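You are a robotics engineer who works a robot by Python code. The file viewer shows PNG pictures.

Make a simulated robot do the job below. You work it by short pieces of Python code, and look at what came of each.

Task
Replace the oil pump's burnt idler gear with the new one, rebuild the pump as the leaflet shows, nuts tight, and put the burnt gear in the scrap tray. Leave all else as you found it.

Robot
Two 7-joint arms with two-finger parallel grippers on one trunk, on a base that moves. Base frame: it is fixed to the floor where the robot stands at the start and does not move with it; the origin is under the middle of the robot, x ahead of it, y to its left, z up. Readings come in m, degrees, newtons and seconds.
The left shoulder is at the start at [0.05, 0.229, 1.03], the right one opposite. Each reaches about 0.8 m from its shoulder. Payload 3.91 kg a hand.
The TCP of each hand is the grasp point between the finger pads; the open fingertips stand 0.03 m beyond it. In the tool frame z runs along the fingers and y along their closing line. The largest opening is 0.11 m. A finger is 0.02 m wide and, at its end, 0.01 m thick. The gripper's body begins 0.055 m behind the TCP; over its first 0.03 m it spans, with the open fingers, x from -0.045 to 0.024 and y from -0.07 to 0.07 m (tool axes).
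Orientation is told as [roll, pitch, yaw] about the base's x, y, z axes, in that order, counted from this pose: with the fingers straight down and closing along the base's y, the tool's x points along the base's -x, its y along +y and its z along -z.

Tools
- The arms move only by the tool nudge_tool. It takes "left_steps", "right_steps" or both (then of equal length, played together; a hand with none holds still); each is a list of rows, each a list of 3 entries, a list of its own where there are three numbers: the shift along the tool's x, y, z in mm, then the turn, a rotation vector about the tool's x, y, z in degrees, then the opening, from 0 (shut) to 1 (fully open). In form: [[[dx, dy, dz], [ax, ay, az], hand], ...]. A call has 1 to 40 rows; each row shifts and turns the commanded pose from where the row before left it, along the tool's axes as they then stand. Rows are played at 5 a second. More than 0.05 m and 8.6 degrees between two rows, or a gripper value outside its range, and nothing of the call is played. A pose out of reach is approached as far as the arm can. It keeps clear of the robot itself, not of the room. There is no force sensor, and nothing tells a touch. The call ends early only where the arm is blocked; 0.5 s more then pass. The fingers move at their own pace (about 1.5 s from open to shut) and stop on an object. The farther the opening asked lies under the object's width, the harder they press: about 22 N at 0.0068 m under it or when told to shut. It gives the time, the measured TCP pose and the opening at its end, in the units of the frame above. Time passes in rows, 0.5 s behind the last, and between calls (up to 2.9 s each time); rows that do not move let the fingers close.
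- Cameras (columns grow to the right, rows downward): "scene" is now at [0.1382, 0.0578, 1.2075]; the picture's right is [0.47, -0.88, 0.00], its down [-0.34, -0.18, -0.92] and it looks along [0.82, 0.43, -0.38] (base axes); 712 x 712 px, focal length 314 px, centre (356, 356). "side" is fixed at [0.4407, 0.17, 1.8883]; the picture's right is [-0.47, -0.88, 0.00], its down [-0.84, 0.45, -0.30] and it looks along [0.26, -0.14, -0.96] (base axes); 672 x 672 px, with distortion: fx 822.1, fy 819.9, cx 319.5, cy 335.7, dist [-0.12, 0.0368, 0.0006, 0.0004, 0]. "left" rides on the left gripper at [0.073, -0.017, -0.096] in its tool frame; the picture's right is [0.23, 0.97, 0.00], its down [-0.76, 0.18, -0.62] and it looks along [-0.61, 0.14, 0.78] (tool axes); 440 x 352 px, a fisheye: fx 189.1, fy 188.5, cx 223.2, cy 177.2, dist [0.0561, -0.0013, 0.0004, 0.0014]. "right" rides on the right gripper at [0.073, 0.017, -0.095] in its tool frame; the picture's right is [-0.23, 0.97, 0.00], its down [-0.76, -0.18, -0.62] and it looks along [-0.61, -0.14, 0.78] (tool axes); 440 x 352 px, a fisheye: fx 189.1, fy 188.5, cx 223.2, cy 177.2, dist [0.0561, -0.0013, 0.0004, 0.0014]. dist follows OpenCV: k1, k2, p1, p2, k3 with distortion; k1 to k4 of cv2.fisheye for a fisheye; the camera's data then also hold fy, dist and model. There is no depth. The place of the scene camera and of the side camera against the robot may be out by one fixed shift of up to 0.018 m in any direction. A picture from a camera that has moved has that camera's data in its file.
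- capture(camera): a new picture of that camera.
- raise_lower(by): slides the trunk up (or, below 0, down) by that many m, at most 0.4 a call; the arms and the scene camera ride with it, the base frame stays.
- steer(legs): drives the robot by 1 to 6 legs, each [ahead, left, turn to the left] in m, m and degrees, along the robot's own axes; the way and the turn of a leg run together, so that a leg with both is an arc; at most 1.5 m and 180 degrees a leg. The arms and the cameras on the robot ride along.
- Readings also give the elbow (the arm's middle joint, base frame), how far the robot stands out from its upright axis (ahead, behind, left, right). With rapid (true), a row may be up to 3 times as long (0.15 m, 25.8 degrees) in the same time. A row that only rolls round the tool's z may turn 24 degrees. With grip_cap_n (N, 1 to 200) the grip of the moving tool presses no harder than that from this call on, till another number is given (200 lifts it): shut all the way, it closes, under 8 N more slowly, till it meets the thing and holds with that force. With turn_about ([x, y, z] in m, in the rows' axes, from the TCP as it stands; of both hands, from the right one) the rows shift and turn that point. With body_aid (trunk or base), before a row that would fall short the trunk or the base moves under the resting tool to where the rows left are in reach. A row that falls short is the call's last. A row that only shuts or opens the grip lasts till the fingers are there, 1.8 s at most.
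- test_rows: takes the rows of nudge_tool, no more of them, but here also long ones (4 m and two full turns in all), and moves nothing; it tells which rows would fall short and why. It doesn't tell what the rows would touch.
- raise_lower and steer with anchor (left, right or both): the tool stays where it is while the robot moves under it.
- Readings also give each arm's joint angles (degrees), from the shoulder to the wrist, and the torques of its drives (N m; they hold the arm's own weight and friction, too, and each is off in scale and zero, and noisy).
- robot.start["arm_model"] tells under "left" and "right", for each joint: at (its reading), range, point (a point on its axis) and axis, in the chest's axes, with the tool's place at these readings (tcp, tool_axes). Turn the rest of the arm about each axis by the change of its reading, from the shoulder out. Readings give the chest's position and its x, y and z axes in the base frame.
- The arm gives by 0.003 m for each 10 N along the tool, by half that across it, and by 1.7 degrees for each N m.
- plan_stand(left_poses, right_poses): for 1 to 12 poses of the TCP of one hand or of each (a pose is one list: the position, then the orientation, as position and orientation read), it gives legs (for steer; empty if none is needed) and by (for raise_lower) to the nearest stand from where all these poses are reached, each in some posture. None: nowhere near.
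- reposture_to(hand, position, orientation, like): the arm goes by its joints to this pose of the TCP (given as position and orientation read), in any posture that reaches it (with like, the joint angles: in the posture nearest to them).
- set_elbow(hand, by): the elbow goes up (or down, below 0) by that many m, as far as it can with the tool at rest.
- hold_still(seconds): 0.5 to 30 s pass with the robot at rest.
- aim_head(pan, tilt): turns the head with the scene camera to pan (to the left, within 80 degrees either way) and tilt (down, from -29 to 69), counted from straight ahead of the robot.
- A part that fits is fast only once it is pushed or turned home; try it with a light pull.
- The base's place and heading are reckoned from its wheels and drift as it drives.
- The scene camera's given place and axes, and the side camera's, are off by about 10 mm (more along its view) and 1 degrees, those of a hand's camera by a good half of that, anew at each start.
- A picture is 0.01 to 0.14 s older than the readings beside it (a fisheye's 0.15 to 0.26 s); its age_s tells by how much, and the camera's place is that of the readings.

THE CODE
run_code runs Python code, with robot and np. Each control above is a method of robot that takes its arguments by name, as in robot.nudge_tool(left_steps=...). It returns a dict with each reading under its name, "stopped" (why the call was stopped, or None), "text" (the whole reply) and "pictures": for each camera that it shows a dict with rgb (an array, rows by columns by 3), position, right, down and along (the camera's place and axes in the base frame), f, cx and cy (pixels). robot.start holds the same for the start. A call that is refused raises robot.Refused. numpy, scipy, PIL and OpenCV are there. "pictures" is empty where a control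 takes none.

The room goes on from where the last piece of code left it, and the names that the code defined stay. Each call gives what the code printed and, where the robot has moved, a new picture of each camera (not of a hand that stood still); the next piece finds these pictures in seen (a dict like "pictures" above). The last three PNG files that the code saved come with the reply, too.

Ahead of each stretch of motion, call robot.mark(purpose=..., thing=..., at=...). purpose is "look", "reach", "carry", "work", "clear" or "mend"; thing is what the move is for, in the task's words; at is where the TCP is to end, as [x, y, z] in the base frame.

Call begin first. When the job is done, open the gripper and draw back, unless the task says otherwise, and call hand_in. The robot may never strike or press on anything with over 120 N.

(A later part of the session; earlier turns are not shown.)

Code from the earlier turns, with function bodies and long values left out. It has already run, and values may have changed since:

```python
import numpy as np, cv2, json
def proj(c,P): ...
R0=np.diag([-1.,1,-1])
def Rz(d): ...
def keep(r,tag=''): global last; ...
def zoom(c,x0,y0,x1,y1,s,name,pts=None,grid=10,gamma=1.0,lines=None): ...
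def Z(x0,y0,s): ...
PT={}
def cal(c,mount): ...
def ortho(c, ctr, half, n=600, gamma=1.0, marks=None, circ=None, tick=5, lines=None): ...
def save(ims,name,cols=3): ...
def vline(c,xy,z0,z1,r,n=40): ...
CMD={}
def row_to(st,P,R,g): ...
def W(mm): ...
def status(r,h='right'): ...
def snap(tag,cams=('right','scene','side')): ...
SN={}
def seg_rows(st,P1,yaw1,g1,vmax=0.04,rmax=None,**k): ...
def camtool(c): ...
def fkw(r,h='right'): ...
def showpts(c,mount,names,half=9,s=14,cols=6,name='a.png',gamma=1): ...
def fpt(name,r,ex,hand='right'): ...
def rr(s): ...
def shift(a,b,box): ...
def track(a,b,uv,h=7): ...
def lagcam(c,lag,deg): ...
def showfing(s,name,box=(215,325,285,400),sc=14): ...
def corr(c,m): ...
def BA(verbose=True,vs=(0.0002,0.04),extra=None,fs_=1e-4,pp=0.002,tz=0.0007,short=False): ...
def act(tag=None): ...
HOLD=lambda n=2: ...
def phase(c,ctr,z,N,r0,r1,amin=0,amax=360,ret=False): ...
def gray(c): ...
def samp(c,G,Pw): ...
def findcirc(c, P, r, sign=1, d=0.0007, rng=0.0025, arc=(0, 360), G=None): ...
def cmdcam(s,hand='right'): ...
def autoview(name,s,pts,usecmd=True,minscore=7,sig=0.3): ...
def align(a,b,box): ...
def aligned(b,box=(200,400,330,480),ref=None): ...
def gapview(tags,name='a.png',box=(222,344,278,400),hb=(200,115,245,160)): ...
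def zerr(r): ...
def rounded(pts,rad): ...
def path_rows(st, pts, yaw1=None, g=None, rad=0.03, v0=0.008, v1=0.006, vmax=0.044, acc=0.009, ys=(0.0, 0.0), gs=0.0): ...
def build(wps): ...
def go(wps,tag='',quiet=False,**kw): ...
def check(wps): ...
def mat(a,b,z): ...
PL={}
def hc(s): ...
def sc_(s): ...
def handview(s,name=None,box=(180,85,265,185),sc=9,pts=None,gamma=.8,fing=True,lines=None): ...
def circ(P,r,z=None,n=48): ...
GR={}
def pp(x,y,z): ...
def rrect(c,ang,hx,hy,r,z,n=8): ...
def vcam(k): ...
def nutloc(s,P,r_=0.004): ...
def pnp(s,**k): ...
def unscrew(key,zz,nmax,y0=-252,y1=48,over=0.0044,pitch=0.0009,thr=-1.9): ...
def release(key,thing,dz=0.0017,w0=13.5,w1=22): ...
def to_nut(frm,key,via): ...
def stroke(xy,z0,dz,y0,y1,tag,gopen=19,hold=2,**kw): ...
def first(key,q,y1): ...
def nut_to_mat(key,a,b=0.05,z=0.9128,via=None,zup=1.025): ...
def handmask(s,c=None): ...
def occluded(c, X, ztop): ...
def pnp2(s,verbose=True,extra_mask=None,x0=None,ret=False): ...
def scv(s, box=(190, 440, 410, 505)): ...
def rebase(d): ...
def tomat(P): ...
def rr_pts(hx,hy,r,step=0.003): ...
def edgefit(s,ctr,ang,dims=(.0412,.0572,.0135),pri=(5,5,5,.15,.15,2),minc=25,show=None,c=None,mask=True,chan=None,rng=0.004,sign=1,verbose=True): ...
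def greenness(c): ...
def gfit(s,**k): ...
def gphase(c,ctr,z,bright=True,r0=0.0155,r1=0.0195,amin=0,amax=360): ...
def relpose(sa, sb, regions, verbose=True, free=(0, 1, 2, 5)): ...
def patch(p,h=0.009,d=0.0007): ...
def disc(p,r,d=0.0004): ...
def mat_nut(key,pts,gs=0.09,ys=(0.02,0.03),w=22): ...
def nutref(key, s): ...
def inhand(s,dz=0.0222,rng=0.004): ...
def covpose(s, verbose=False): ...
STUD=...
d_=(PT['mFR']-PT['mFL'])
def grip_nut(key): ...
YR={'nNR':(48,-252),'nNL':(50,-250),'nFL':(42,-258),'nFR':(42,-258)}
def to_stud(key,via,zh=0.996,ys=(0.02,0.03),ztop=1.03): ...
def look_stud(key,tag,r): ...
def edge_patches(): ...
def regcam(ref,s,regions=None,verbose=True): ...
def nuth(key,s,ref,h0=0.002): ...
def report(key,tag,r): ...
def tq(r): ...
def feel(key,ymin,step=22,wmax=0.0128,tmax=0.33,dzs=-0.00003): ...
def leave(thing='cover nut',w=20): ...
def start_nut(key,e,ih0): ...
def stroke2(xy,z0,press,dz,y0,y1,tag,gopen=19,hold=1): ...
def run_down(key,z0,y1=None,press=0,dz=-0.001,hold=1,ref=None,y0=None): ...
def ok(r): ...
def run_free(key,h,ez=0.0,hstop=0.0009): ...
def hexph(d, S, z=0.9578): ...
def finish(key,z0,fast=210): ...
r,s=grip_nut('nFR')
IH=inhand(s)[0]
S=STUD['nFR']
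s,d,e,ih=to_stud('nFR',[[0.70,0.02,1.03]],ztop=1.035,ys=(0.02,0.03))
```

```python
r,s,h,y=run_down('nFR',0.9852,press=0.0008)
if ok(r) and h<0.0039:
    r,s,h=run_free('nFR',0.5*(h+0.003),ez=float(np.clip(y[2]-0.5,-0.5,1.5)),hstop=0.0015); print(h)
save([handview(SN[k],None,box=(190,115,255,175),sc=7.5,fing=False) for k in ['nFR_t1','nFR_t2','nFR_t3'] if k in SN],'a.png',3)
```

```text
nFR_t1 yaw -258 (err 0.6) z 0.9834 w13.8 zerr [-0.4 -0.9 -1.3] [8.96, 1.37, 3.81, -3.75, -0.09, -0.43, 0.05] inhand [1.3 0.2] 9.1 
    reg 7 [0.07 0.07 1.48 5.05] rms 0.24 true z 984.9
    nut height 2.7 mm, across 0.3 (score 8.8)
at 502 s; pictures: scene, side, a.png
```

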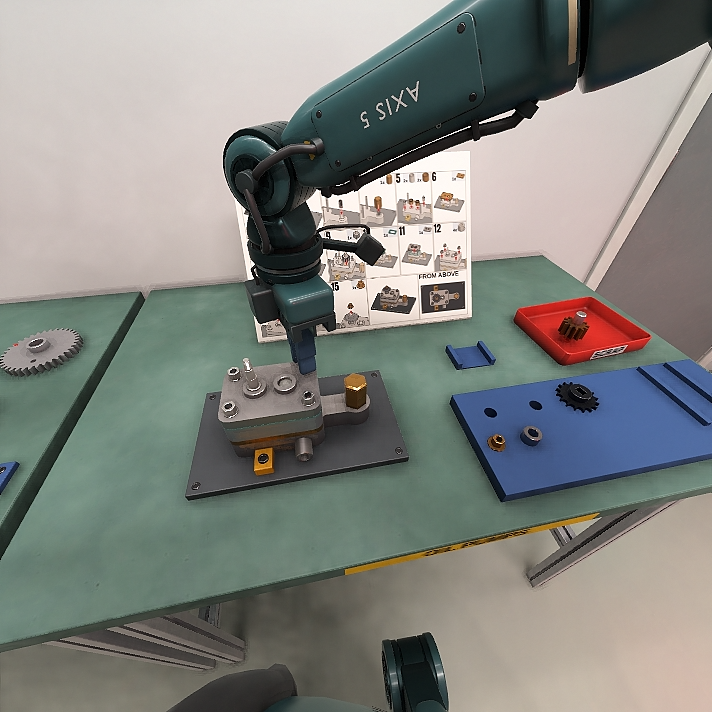

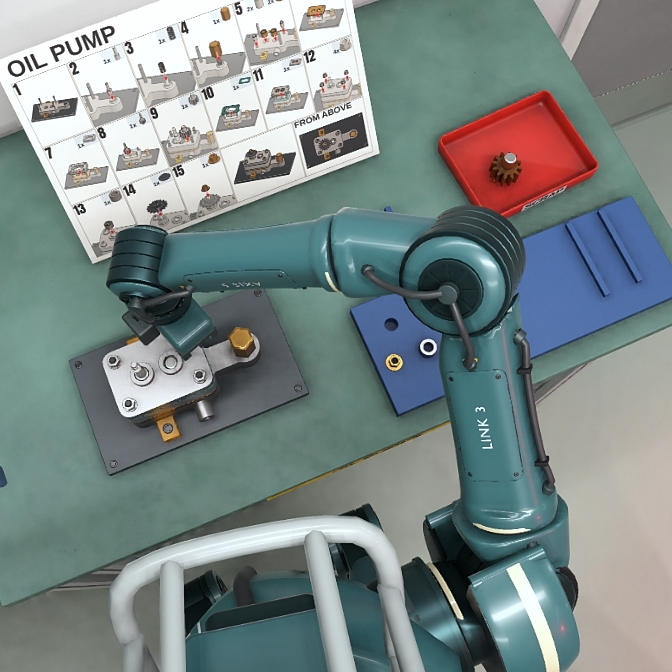

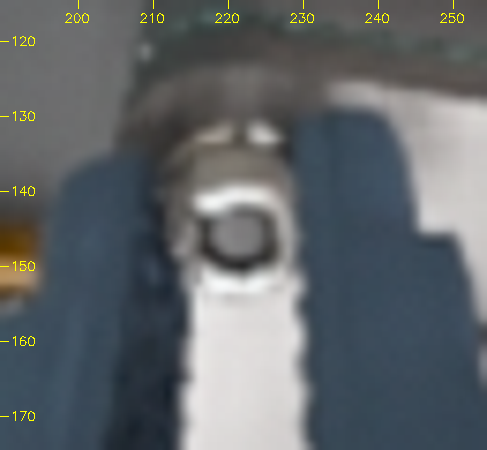

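```python
for k in ['nFR_t0','nFR_t1']:
    d,y=regcam(SN['nFR_grip'],SN[k],verbose=False); print(k,'hand yaw %.1f'%((-258+y[3])%60),hexph(d,S,0.9605))
save([ortho(d,S+[0,0,0.0027],0.014,n=600,circ=[0.004,0.0075])],'a.png',1)
print(last['right_joint angles'])
```

```text
nFR_t0 hand yaw 48.4 (np.float64(1.591712133973897), np.float64(4.270390118343914))
nFR_t1 hand yaw 47.1 (np.float64(7.952639781361358), np.float64(6.962251307124717))
[129.6, 9.1, -127.8, 91.9, -47.2, 65.8, 132.2]
at 502 s; pictures: a.png
```

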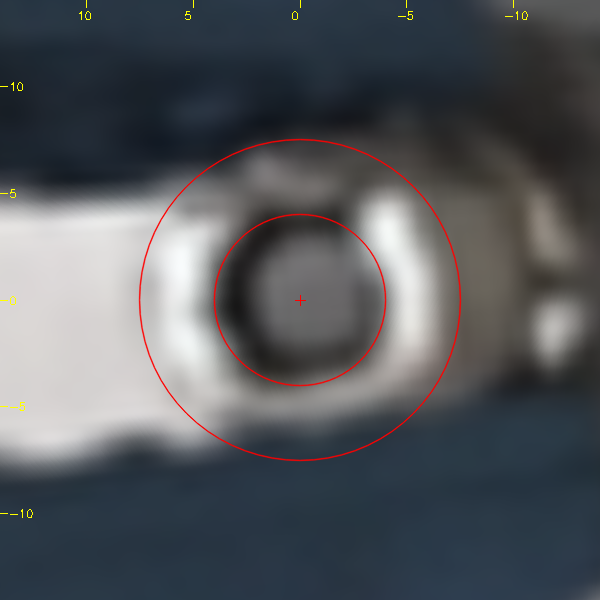

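```python
YR['nFR']=(31.5,-268.5)
r,s,h,y=run_down('nFR',0.9843,y0=11.5)
if ok(r) and h>0.0013: r,s,h,y=run_down('nFR',0.9833)
save([handview(SN[k],None,box=(190,115,255,175),sc=7.5,fing=False) for k in ['nFR_t2','nFR_t3'] if k in SN],'a.png',3); print(last["right joints allow a turn about the tool's z of"])
```

```text
nFR_t2 yaw -268.5 (err 0.6) z 0.9833 w12.3 zerr [-0.1 -1.8 -2.5] [9.36, 1.95, 4.12, -4.2, -0.16, -0.53, 0.05] inhand [0.6 0.2] 9.8 
    reg 6 [ 0.2  -0.27  0.52  5.73] rms 0.47 true z 983.8
    nut height 2.3 mm, across 0.2 (score 9.7)
nFR_t3 yaw -268.5 (err 0.8) z 0.9823 w12.3 zerr [-0.4 -1.7 -2.3] [9.65, 2.36, 3.31, -3.69, -0.23, -0.14, 0.08] inhand [1.3 0.2] 9.8 
    reg 6 [ 0.07  0.55 -0.38  6.87] rms 0.47 true z 981.9
    nut height 0.6 mm, across 0.2 (score 9.8)
[40.0, -330.0]
at 516 s; pictures: scene, right, side, a.png
```

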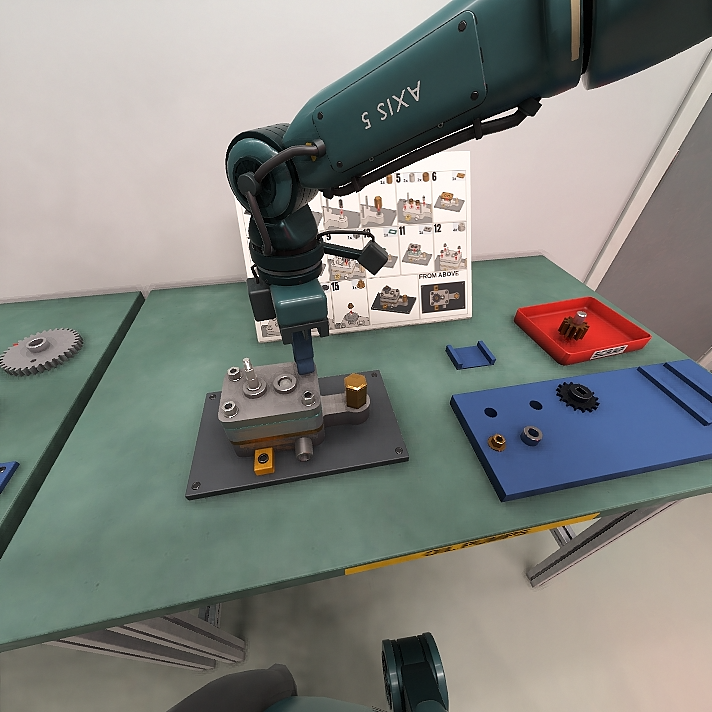

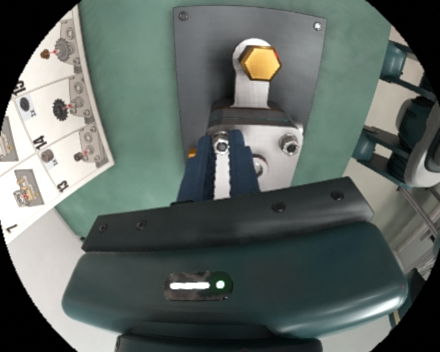

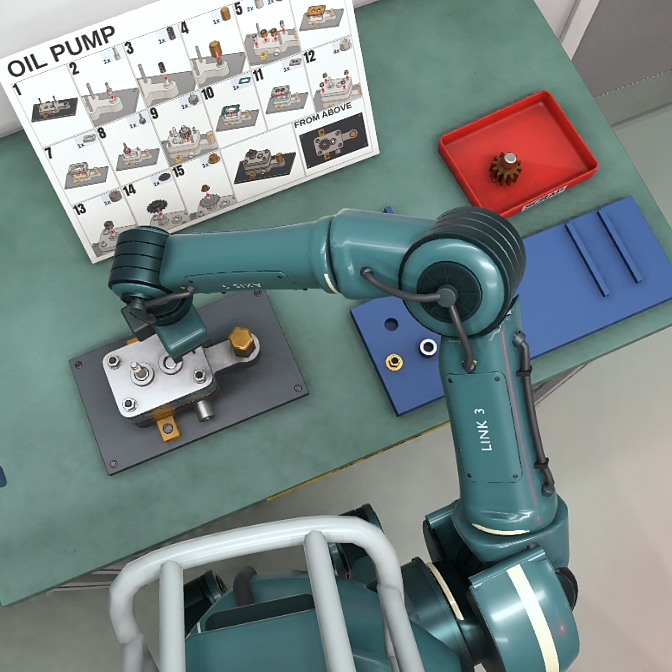

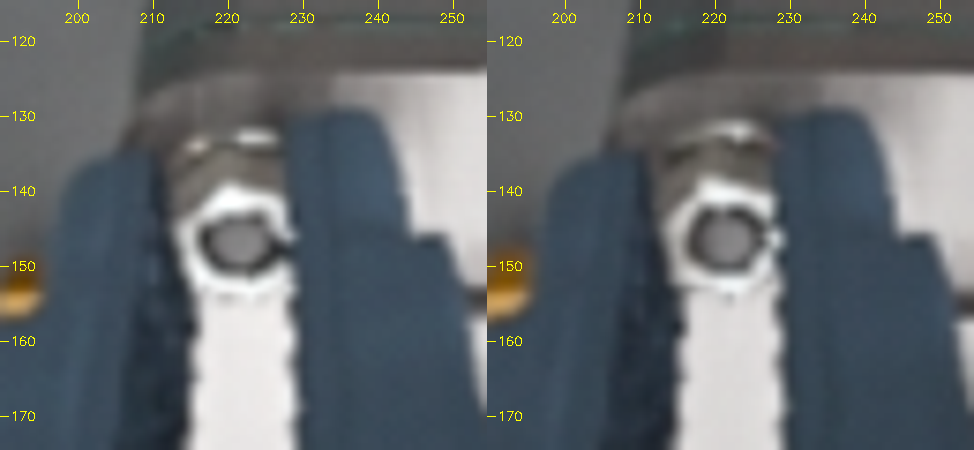

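```python
r,hit=finish('nFR',0.9832,fast=234); print(hit)
```

```text
nFR_t4 yaw -202.5 (err 0.5) z 0.9825 w12.3 zerr [-0.7 -1.8 -2.4] [9.9, 1.4, 4.8, -3.1, -0.15, -0.33, 0.05] inhand [1.9 0.2] 9.9 
   nFR_f0 yaw -220 err 0.7 w12.3 [10.73, 2.46, 4.47, -3.94, -0.57, -0.1, 0.06] 
   nFR_f1 yaw -238 err 0.7 w12.3 [9.58, 2.6, 3.81, -3.71, -0.52, -0.25, 0.06] 
   nFR_f2 yaw -256 err 0.6 w12.3 [10.08, 2.44, 3.61, -4.1, -0.45, -0.1, 0.08] 
   nFR_f3 yaw -274 err 1.0 w12.3 [9.55, 2.21, 3.36, -4.02, -0.17, -0.14, 0.15] 
   nFR_f4 yaw -292 err 1.0 w12.4 [9.53, 2.79, 3.6, -4.19, -0.14, -0.09, 0.13] 
False
at 525 s; pictures: scene, right, side, a.png
```

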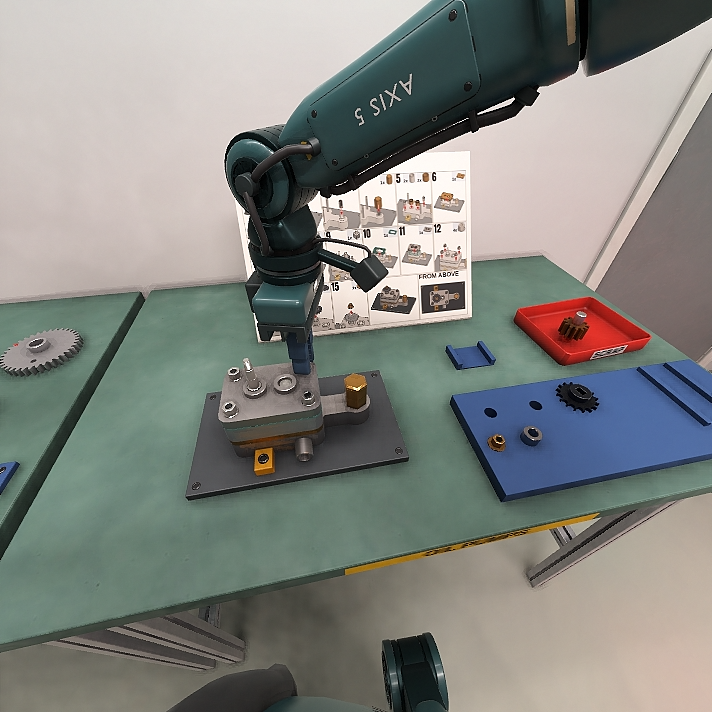

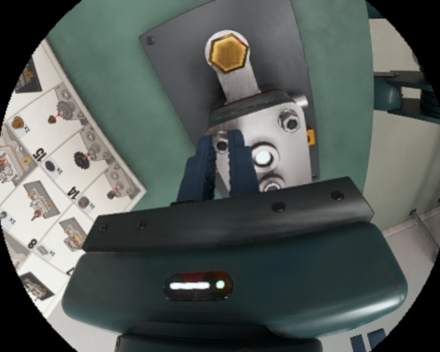

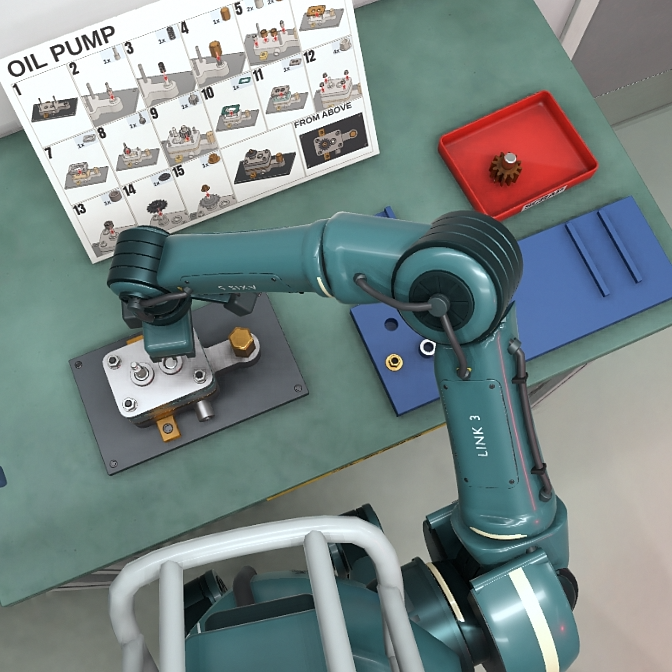

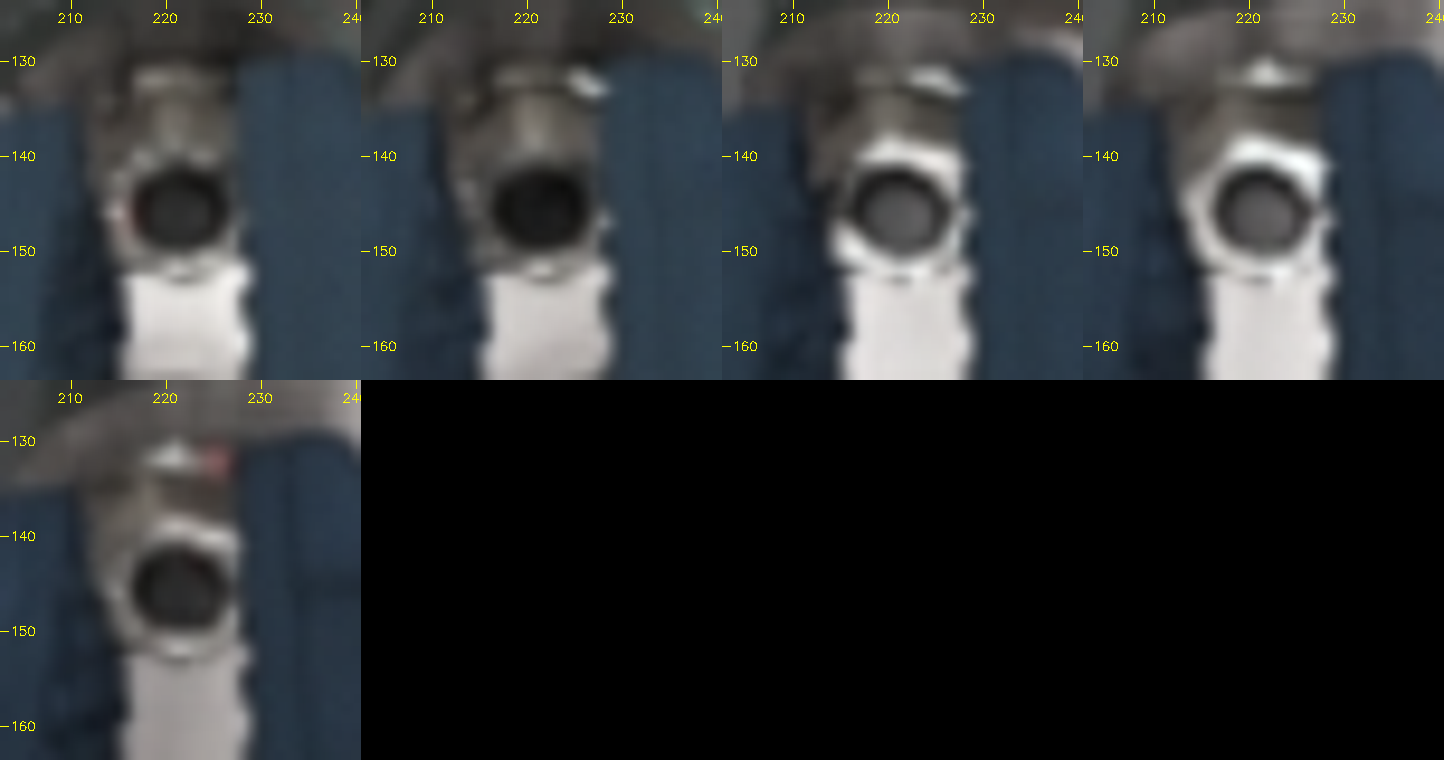

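```python
y0=CMD['right']['yaw']+180
r=go([dict(g=W(19.5),n=1),dict(P=[S[0],S[1],0.9826],yaw=y0,rmax=23.5),HOLD(1),dict(g=0,n=1),dict(yaw=y0-18,n=2)],'nFR_t5',quiet=True); s=report('nFR','nFR_t5',r); tags=['nFR_t5']
if ok(r): r,hit,tg=feel('nFR',-260,step=15,tmax=0.5); tags+=tg
save([zoom(SN[k]['right'],203,124,241,164,9.5,None) for k in tags],'a.png',4)
```

```text
nFR_t5 yaw -130.5 (err 1.0) z 0.9826 w12.4 zerr [-0.6 -0.6 -1.3] [9.72, 0.88, 5.52, -1.6, 0.19, -0.03, 0.2] inhand [0.2 0.2] 8.8 
   nFR_f5 yaw -146 err 1.1 w12.1 [9.99, 1.07, 4.87, -1.68, 0.21, -0.01, 0.31] 
   nFR_f6 yaw -160 err 1.3 w13.8 [9.94, 0.73, 5.32, -1.71, 0.18, -0.04, 0.24]
at 530 s; pictures: scene, right, side, a.png
```

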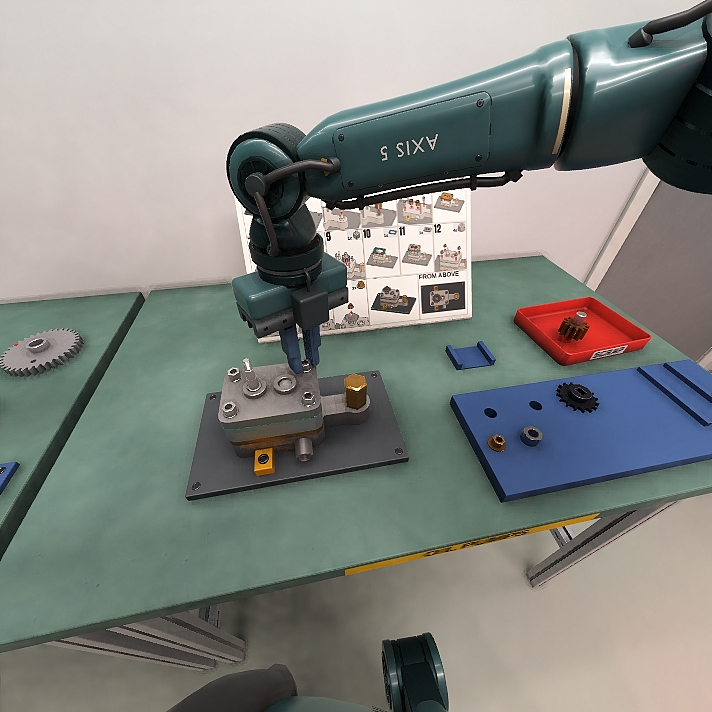

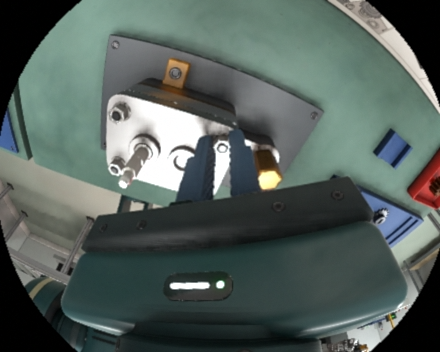

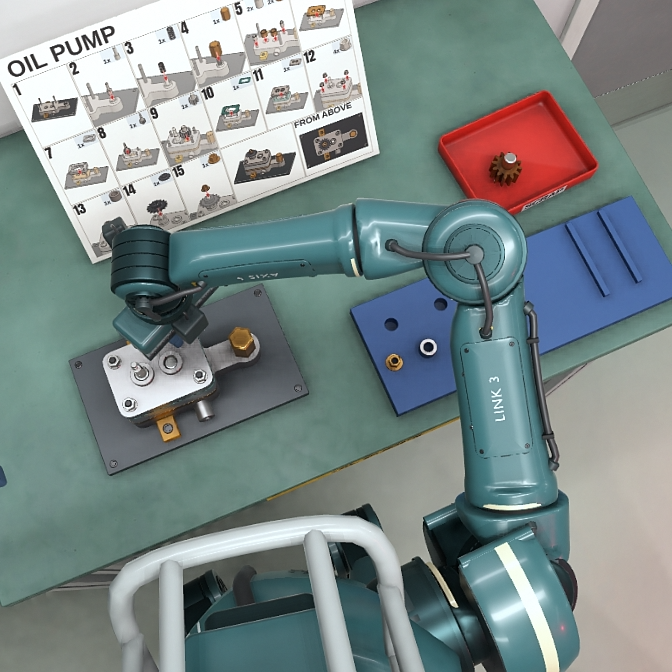

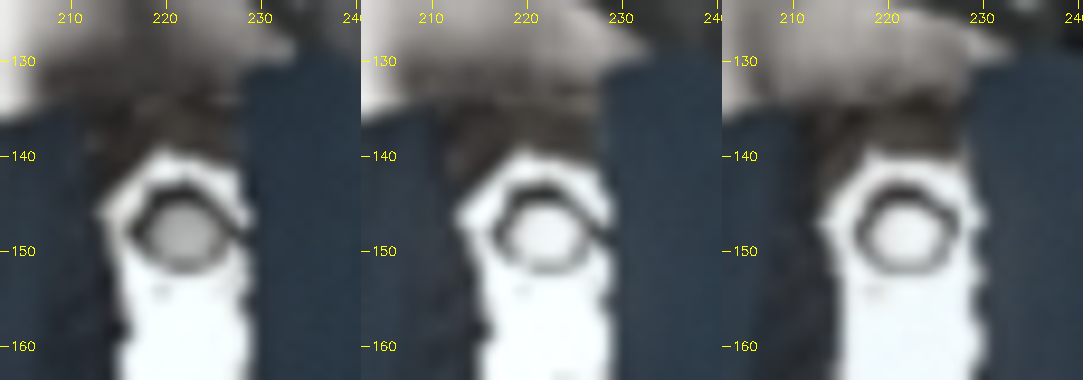

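```python
ims=[]
for k in ['nFR_t2','nFR_f3','nNL_t3']:
    d,y=regcam(SN['nFR_grip' if k[1]=='F' else 'nNL_grip'],SN[k],verbose=False); print(k,hexph(d,STUD['nNR'])); ims.append(ortho(d,STUD['nNR'],0.014,n=460,circ=[0.004,0.0075]))
save(ims,'a.png',3)
c=cal(SN['nFR_m']['side'],'side') if True else None
save([ortho(c,STUD[k],0.014,n=350,circ=[0.0075]) for k in ['nNR','nFL','nNL']],'b.png',3)
```

```text
nFR_t2 (np.float64(29.166786683861062), np.float64(2.837833834436596))
nFR_f3 (np.float64(27.87318841501593), np.float64(2.5669874650712643))
nNL_t3 (np.float64(20.60781292546979), np.float64(9.57963263712686))
at 530 s; pictures: a.png, b.png
```

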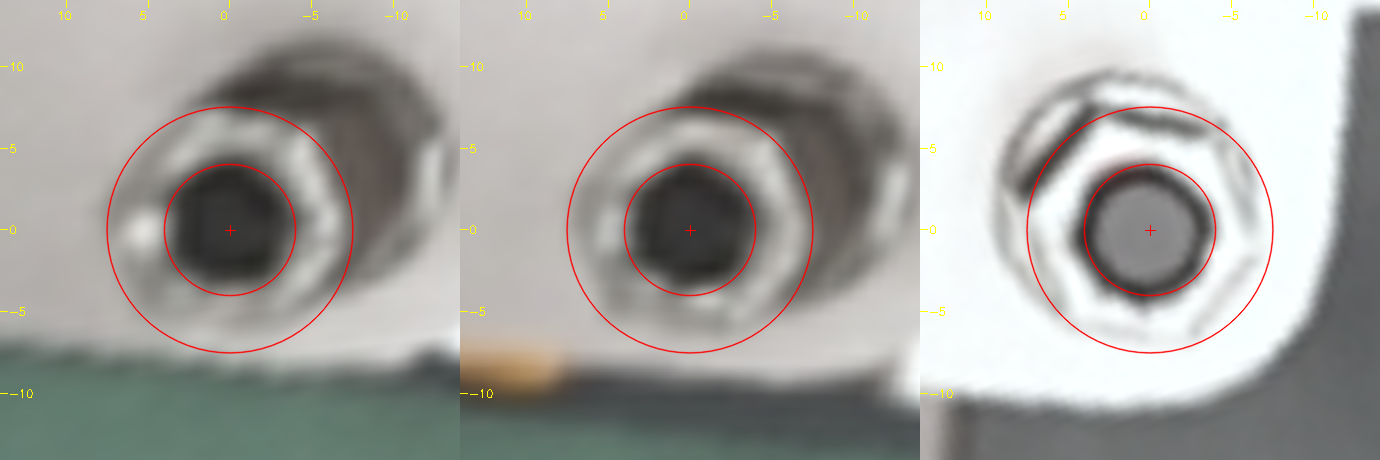

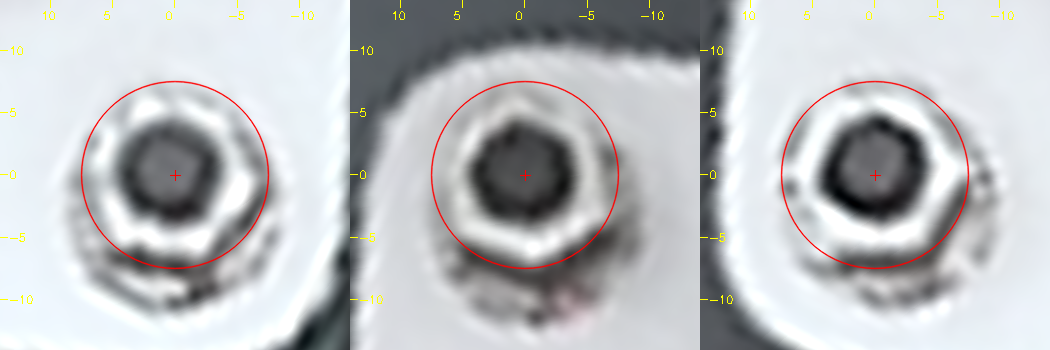

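```python
P0=leave(w=20); S=STUD['nNR']
robot.mark(purpose='reach',thing='cover nut',at=[S[0],S[1],0.982])
r=go([dict(path=[[P0[0],P0[1],1.005],[S[0],S[1],1.005],[S[0],S[1],0.9825]],yaw=-100,ys=(0.013,0.013),rad=0.01,v0=0.006,v1=0.003),dict(g=0,n=1)],'nNR_c0'); s=report('nNR','nNR_c0',r); tags=['nNR_c0']
if ok(r):
    robot.mark(purpose='work',thing='cover nut',at=[S[0],S[1],0.982])
    r=go([dict(yaw=-114,n=2)],'nNR_c1',quiet=True); s=report('nNR','nNR_c1',r); tags+=['nNR_c1']
    if ok(r): r,hit,tg=feel('nNR',-260,step=14,tmax=0.5); tags+=tg
save([zoom(SN[k]['right'],203,124,241,164,9.5,None) for k in tags],'a.png',4)
```

```text
t533.5 r P[0.7097 0.1868 0.9814] err_mm[ 0.2  0.5 -1.1] err_deg[-0.  -0.2  1. ] w12.4 q[ 114   21 -103  105  -69   80   -5]
nNR_c0 yaw -100 (err 1.0) z 0.9825 w12.4 zerr [-1.1 -1.1 -0.6] [9.17, 1.43, 5.51, -2.18, -0.19, 0.07, 0.02] inhand [1.5 0.1] 7.3 
nNR_c1 yaw -114 (err 1.3) z 0.9825 w13.1 zerr [-1.2 -1.4 -0.3] [9.3, 2.0, 5.07, -2.5, -0.38, -0.06, 0.32] inhand [2.1 0.3] 9.1
at 534 s; pictures: scene, right, side, a.png
```

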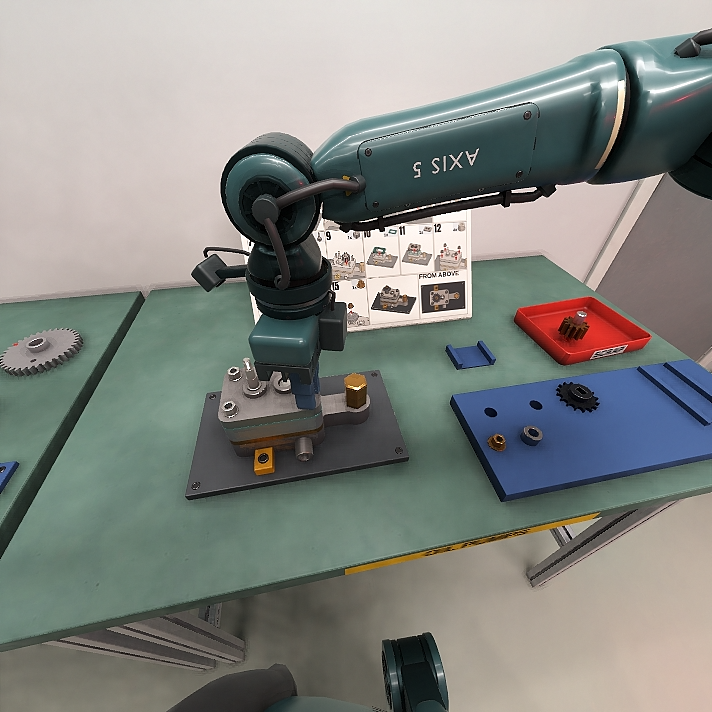

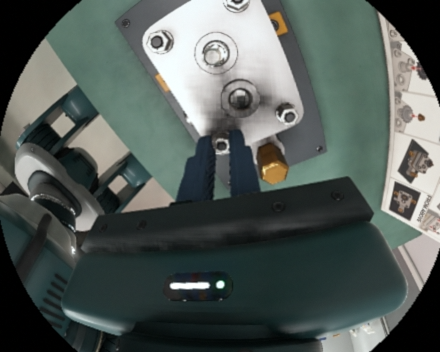

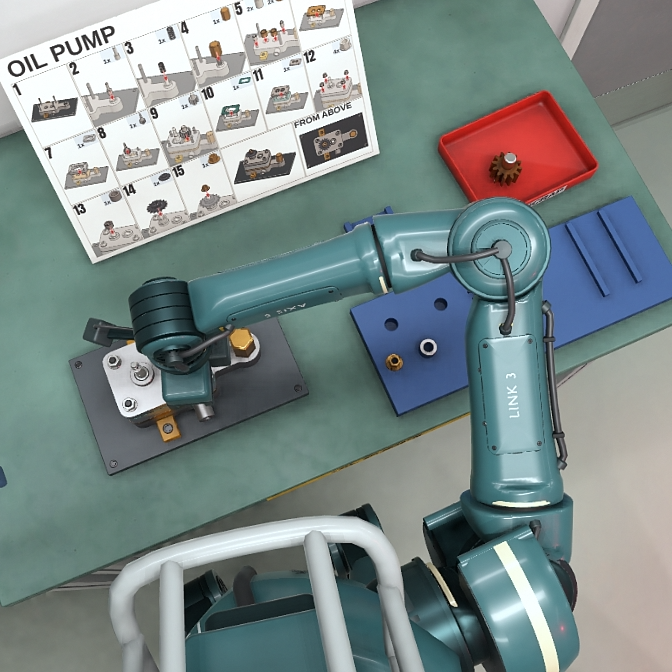

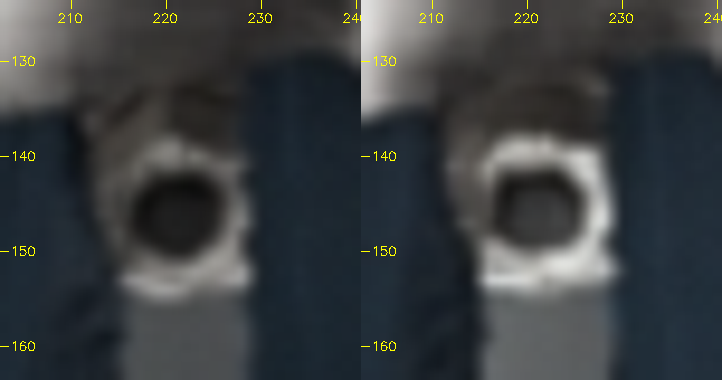

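```python
def rebase_yaw(a):
    st=CMD['right']; st['yaw']+=a; st['R']=Rz(st['yaw'])@R0
P0=leave(w=20); rebase_yaw(0.9); rebase([1.0,-0.5,-1.5])
N=PL['spc']; robot.mark(purpose='reach',thing='spacer',at=list(N))
r=go([dict(path=[[P0[0],P0[1],1.02],[0.665,0.04,1.01],N+[0,0,0.07],N+[0,0,0.022]],yaw=-5.7,ys=(0.018,0.02),g=W(31),gs=0.04,rad=0.025,v0=0.006,v1=0.004),HOLD(2)],'Q1'); s=snap('Q1'); print(np.round(zerr(r),1))
for k in ['G1','G2','G3','G4','G6','F1','F2','F3','F4','F5','E1','E2','E3','E4','D0','D1','C1','C2','C3']: print(k,SN[k]['cmd']['right']['P'],SN[k]['cmd']['right']['yaw'],SN[k]['r']['right_gripper_width'],SN[k]['r']['right_position'])
save([handview(SN[k],None,box=(175,90,270,185),sc=5,fing=False) for k in ['G1','G2','G3','G4','G6','Q1']],'a.png',3)
zoom(s['side'],100,330,240,440,8,'c.png'); zoom(s['scene'],200,340,390,480,7,'b.png')
```

```text
t538.7 r P[ 0.6205 -0.0798  0.9358] err_mm[-0.6  0.5  0. ] err_deg[ 0.1 -0.   0.2] w30.9 q[ 105   79 -100  132  -85   91 -126]
[ 0.   0.3 -0.1]
G1 [0.7425 0.2452 0.9895] -5.7 0.0311 [0.7428, 0.2456, 0.9891]
G2 [0.7425 0.2452 0.9895] -5.7 0.0207 [0.7428, 0.2457, 0.9893]
G3 [0.7425 0.2452 1.0395] -5.7 0.0207 [0.7423, 0.2439, 1.0378]
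G4 [ 0.6211 -0.0803  0.9148] -5.7 0.0207 [0.6219, -0.0788, 0.9131]
G6 [ 0.6211 -0.0803  0.9138] -5.7 0.0296 [0.6213, -0.0793, 0.9129]
F1 [0.7432 0.245  1.0088] -5.7 0.0373 [0.7449, 0.2464, 1.0083]
F2 [0.7425 0.2452 1.0078] -5.7 0.027 [0.7435, 0.2458, 1.0068]
F3 [0.7425 0.2452 1.0438] -5.7 0.027 [0.7432, 0.2454, 1.0444]
F4 [ 0.6609 -0.1925  0.9142] -5.7 0.027 [0.6625, -0.1922, 0.9154]
F5 [ 0.6609 -0.1925  0.9162] -5.7 0.036 [0.6632, -0.193, 0.9143]
E1 [ 0.6265 -0.0347  0.93  ] -5.7 0.0123 [0.6267, -0.0352, 0.9305]
E2 [ 0.6265 -0.0347  0.9158] -5.7 0.0123 [0.627, -0.0343, 0.9138]
E3 [ 0.6265 -0.0347  0.9133] -5.7 0.0123 [0.627, -0.0343, 0.9137]
E4 [ 0.6265 -0.0347  0.9152] -5.7 0.0242 [0.626, -0.0355, 0.9144]
D0 [0.7431 0.2449 1.027 ] 34.3 0.0123 [0.7433, 0.2441, 1.0239]
D1 [0.7431 0.2449 1.0279] 34.3 0.0123 [0.7438, 0.245, 1.0282]
C1 [0.7431 0.2449 1.0236] 34.3 0.0123 [0.7432, 0.2441, 1.0232]
C2 [0.7431 0.2449 1.0236] 0 0.0201 [0.7431, 0.2446, 1.0227]
C3 [0.7431 0.2449 1.0258] 34.3 0.0123 [0.7435, 0.2445, 1.0232]
at 539 s; pictures: scene, right, side, a.png, c.png, b.png
```

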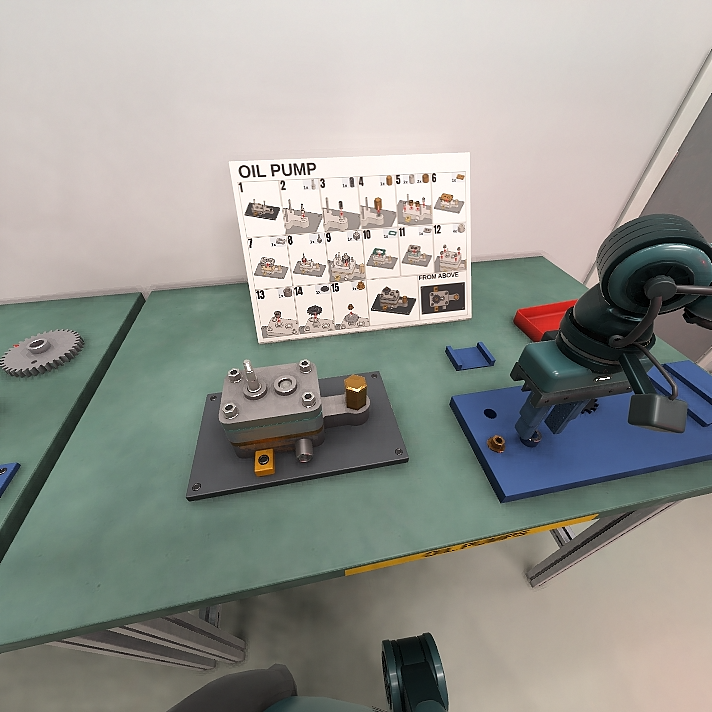

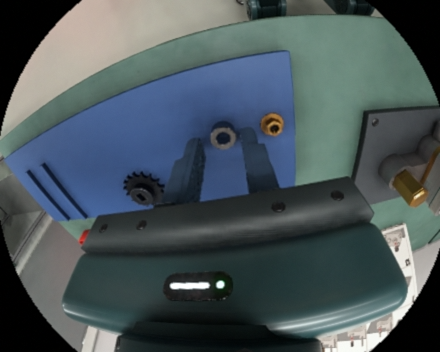

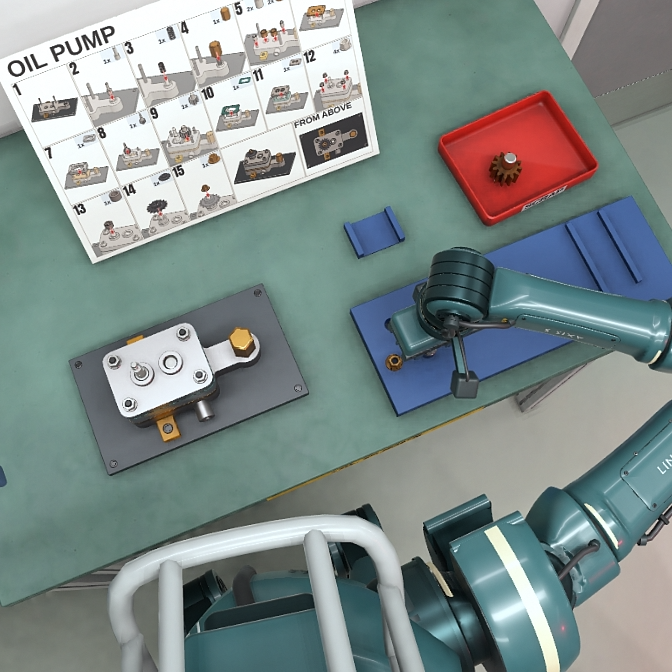

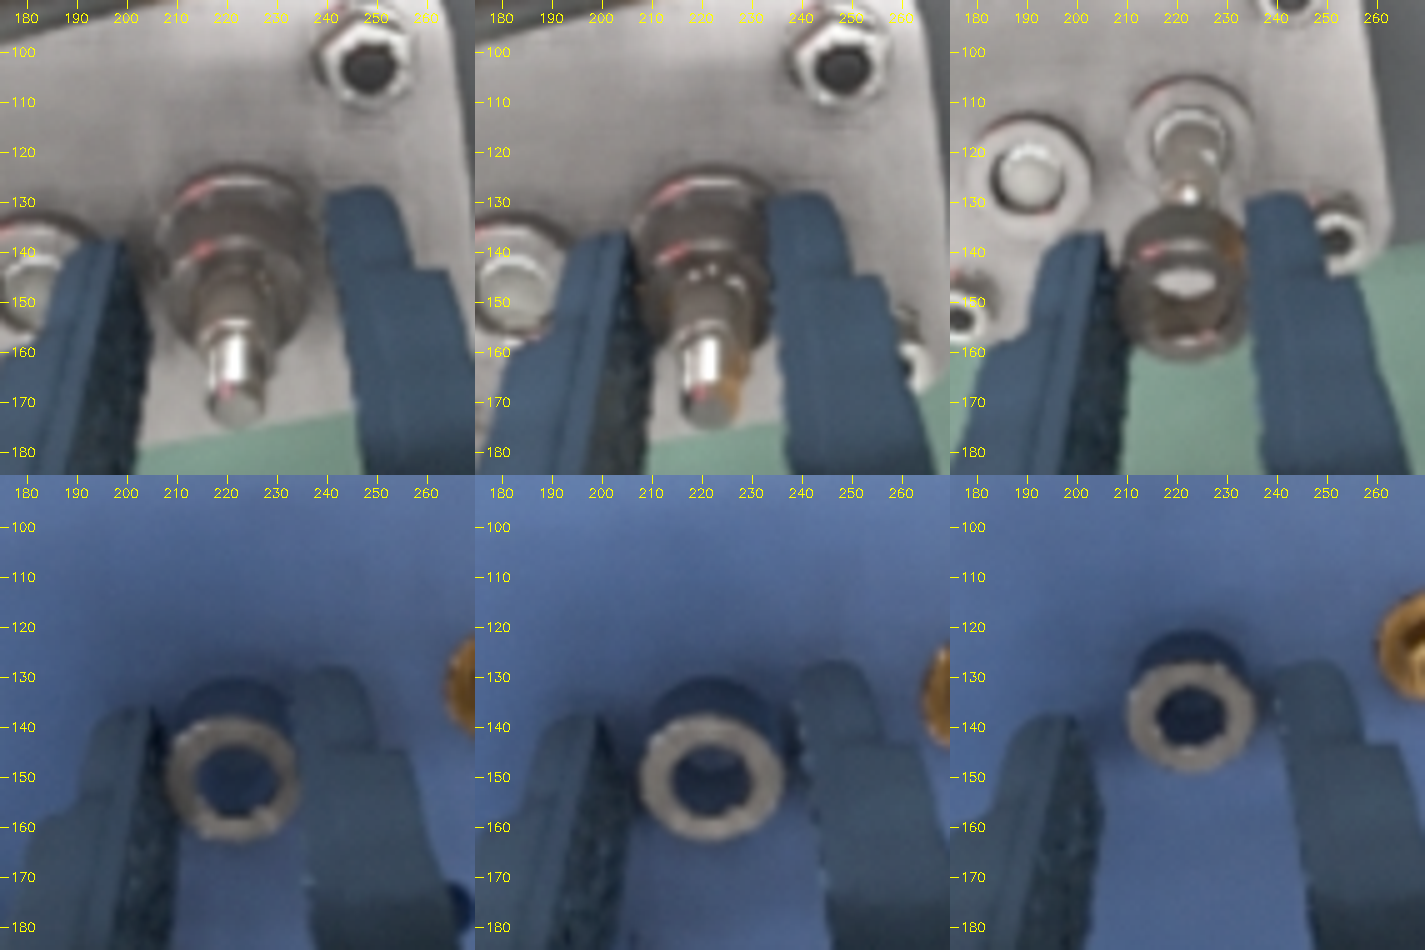

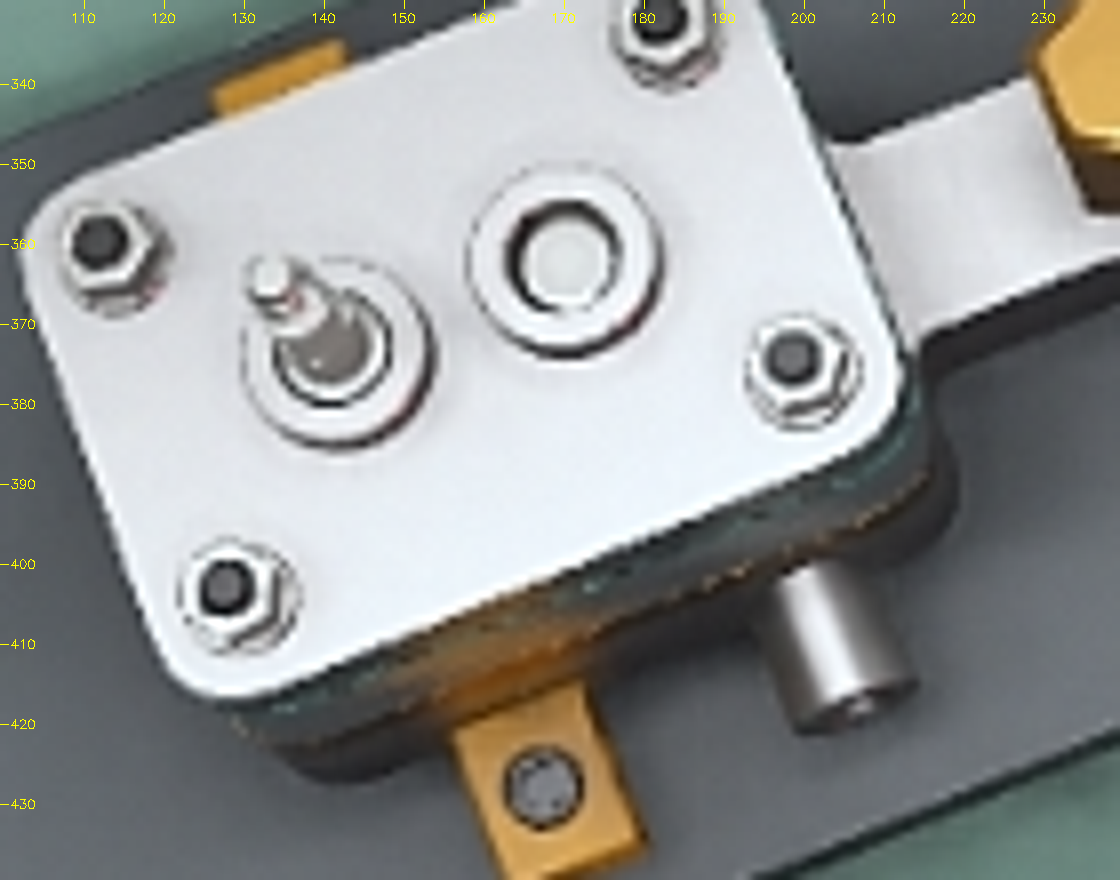

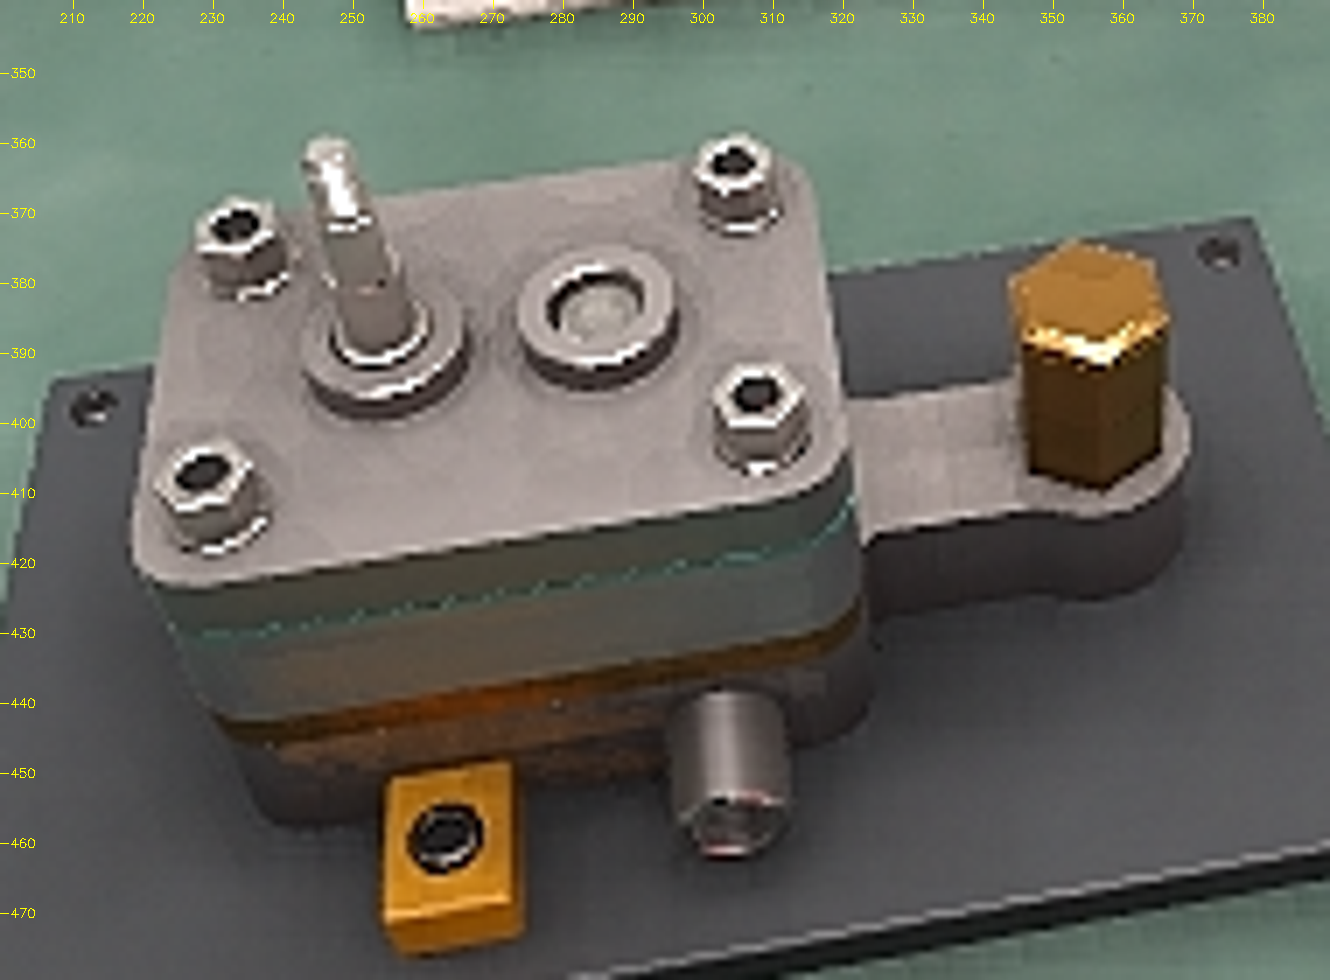

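```python
def ring(s,ctr,ri,ro,c=None,rng=0.004):
    c=c or hc(s); a,sa=findcirc(c,ctr,ri,1,rng=rng); b,sb=findcirc(c,ctr,ro,-1,rng=rng); return (a-ctr)[:2]*1000,(b-ctr)[:2]*1000,sa,sb
top=np.array([N[0],N[1],0.897])
for k in ['G4','G6','Q1']: print(k,ring(SN[k],top,0.006,0.0103))
M3=[patch(PT['mNL'],0.012),patch([0.6265,-0.0347,0.888],0.012),patch([0.6211,-0.0803,0.896],0.013),patch([0.661,-0.1925,0.886],0.03,0.0012)]+[patch(PT['mNL']+d_*a) for a in (0.12,0.25,0.4,0.55)]+[patch(PT['mNL']*.7+PT['mFL']*.3),patch(PT['sNR']),patch(PT['pNR'])]
for k in ['G4','G6']: relpose(SN[k],s,M3)
```

```text
G4 (array([0.2548, 0.4306]), array([-0.4837, -0.348 ]), np.float64(4.800921440124512), np.float64(4.203393936157227))
G6 (array([-0.4645,  0.448 ]), array([-0.8424,  0.4714]), np.float64(6.426089763641357), np.float64(6.206977367401123))
Q1 (array([0.1086, 0.94  ]), array([0.1466, 0.5348]), np.float64(6.415633678436279), np.float64(4.867175102233887))
   relpose 9 [-1.01  0.22 -2.38  0.18] rms 0.17
   relpose 10 [-1.35 -0.18  0.98  0.19] rms 0.23
at 539 s; pictures: none, as the robot has not moved
```

```python
rebase([-0.4,-0.6,0.3])
r=go([dict(P=N+[0,0,0.0003],n=4,g=W(28)),dict(g=0,n=1)],'Q2'); s=snap('Q2'); print(np.round(zerr(r),1)); print(ring(s,top,0.006,0.0103))
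assert 0.02<r['right_gripper_width']<0.0215
G_=GR['spc']; robot.mark(purpose='carry',thing='spacer',at=list(G_))
rebase([0.5,0,1.0])
r=go([dict(path=[N+[0,0,0.08],[0.69,0.10,1.06],[G_[0],G_[1],1.068],[G_[0],G_[1],1.0395]],rad=0.025,v0=0.005,v1=0.003),HOLD(2)],'Q3'); s=snap('Q3'); print(np.round(zerr(r),1))
for k in ['G2','G3','Q3']: print(k,np.round(covpose(SN[k],True)[1],2))
regcam(SN['G2'],s); regcam(SN['G3'],s)
save([handview(SN[k],None,box=(160,70,280,185),sc=6,fing=False) for k in ['G3','Q3']],'a.png',2)
save([zoom(SN[k]['scene'],215,310,295,400,8,None) for k in ['G3','Q3']],'b.png',2)
```

```text
t540.3 r P[ 0.6218 -0.0796  0.914 ] err_mm[ 0.7  0.7 -0.1] err_deg[ 0.1 -0.   0.1] w20.6 q[ 102   79 -102  132  -88   88 -126]
[-0.1 -1.3 -0. ]
(array([-0.9282,  0.8724]), array([-1.0452,  0.3893]), np.float64(5.678340435028076), np.float64(4.5483622550964355))
t543.8 r P[0.7428 0.2459 1.0397] err_mm[0.3 0.7 0.2] err_deg[ 0.1 -0.   0.1] w20.5 q[ 114    9  -95   86  -67   90 -102]
[ 0.2 -0.9  1.8]
   edgefit n 85 object-expected [ 0.46 -0.31 -1.45 -0.09  0.09 -0.13] med res 0.09
G2 [-0.53  0.29  1.47]
   edgefit n 84 object-expected [-0.52  0.17  0.62 -0.08  0.02 -0.08] med res 0.08
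G3 [ 0.47 -0.25 -0.6 ]
   edgefit n 85 object-expected [ 1.4  -1.2  -1.57  0.02  0.16  0.03] med res 0.10
Q3 [-1.58  1.23  1.56]
    reg 20 [-1.42  1.45  1.31  0.18] rms 0.31 true z 1040.8
    reg 23 [-1.44  1.22  1.39  0.26] rms 0.20 true z 1040.9
at 544 s; pictures: scene, right, side, a.png, b.png
```

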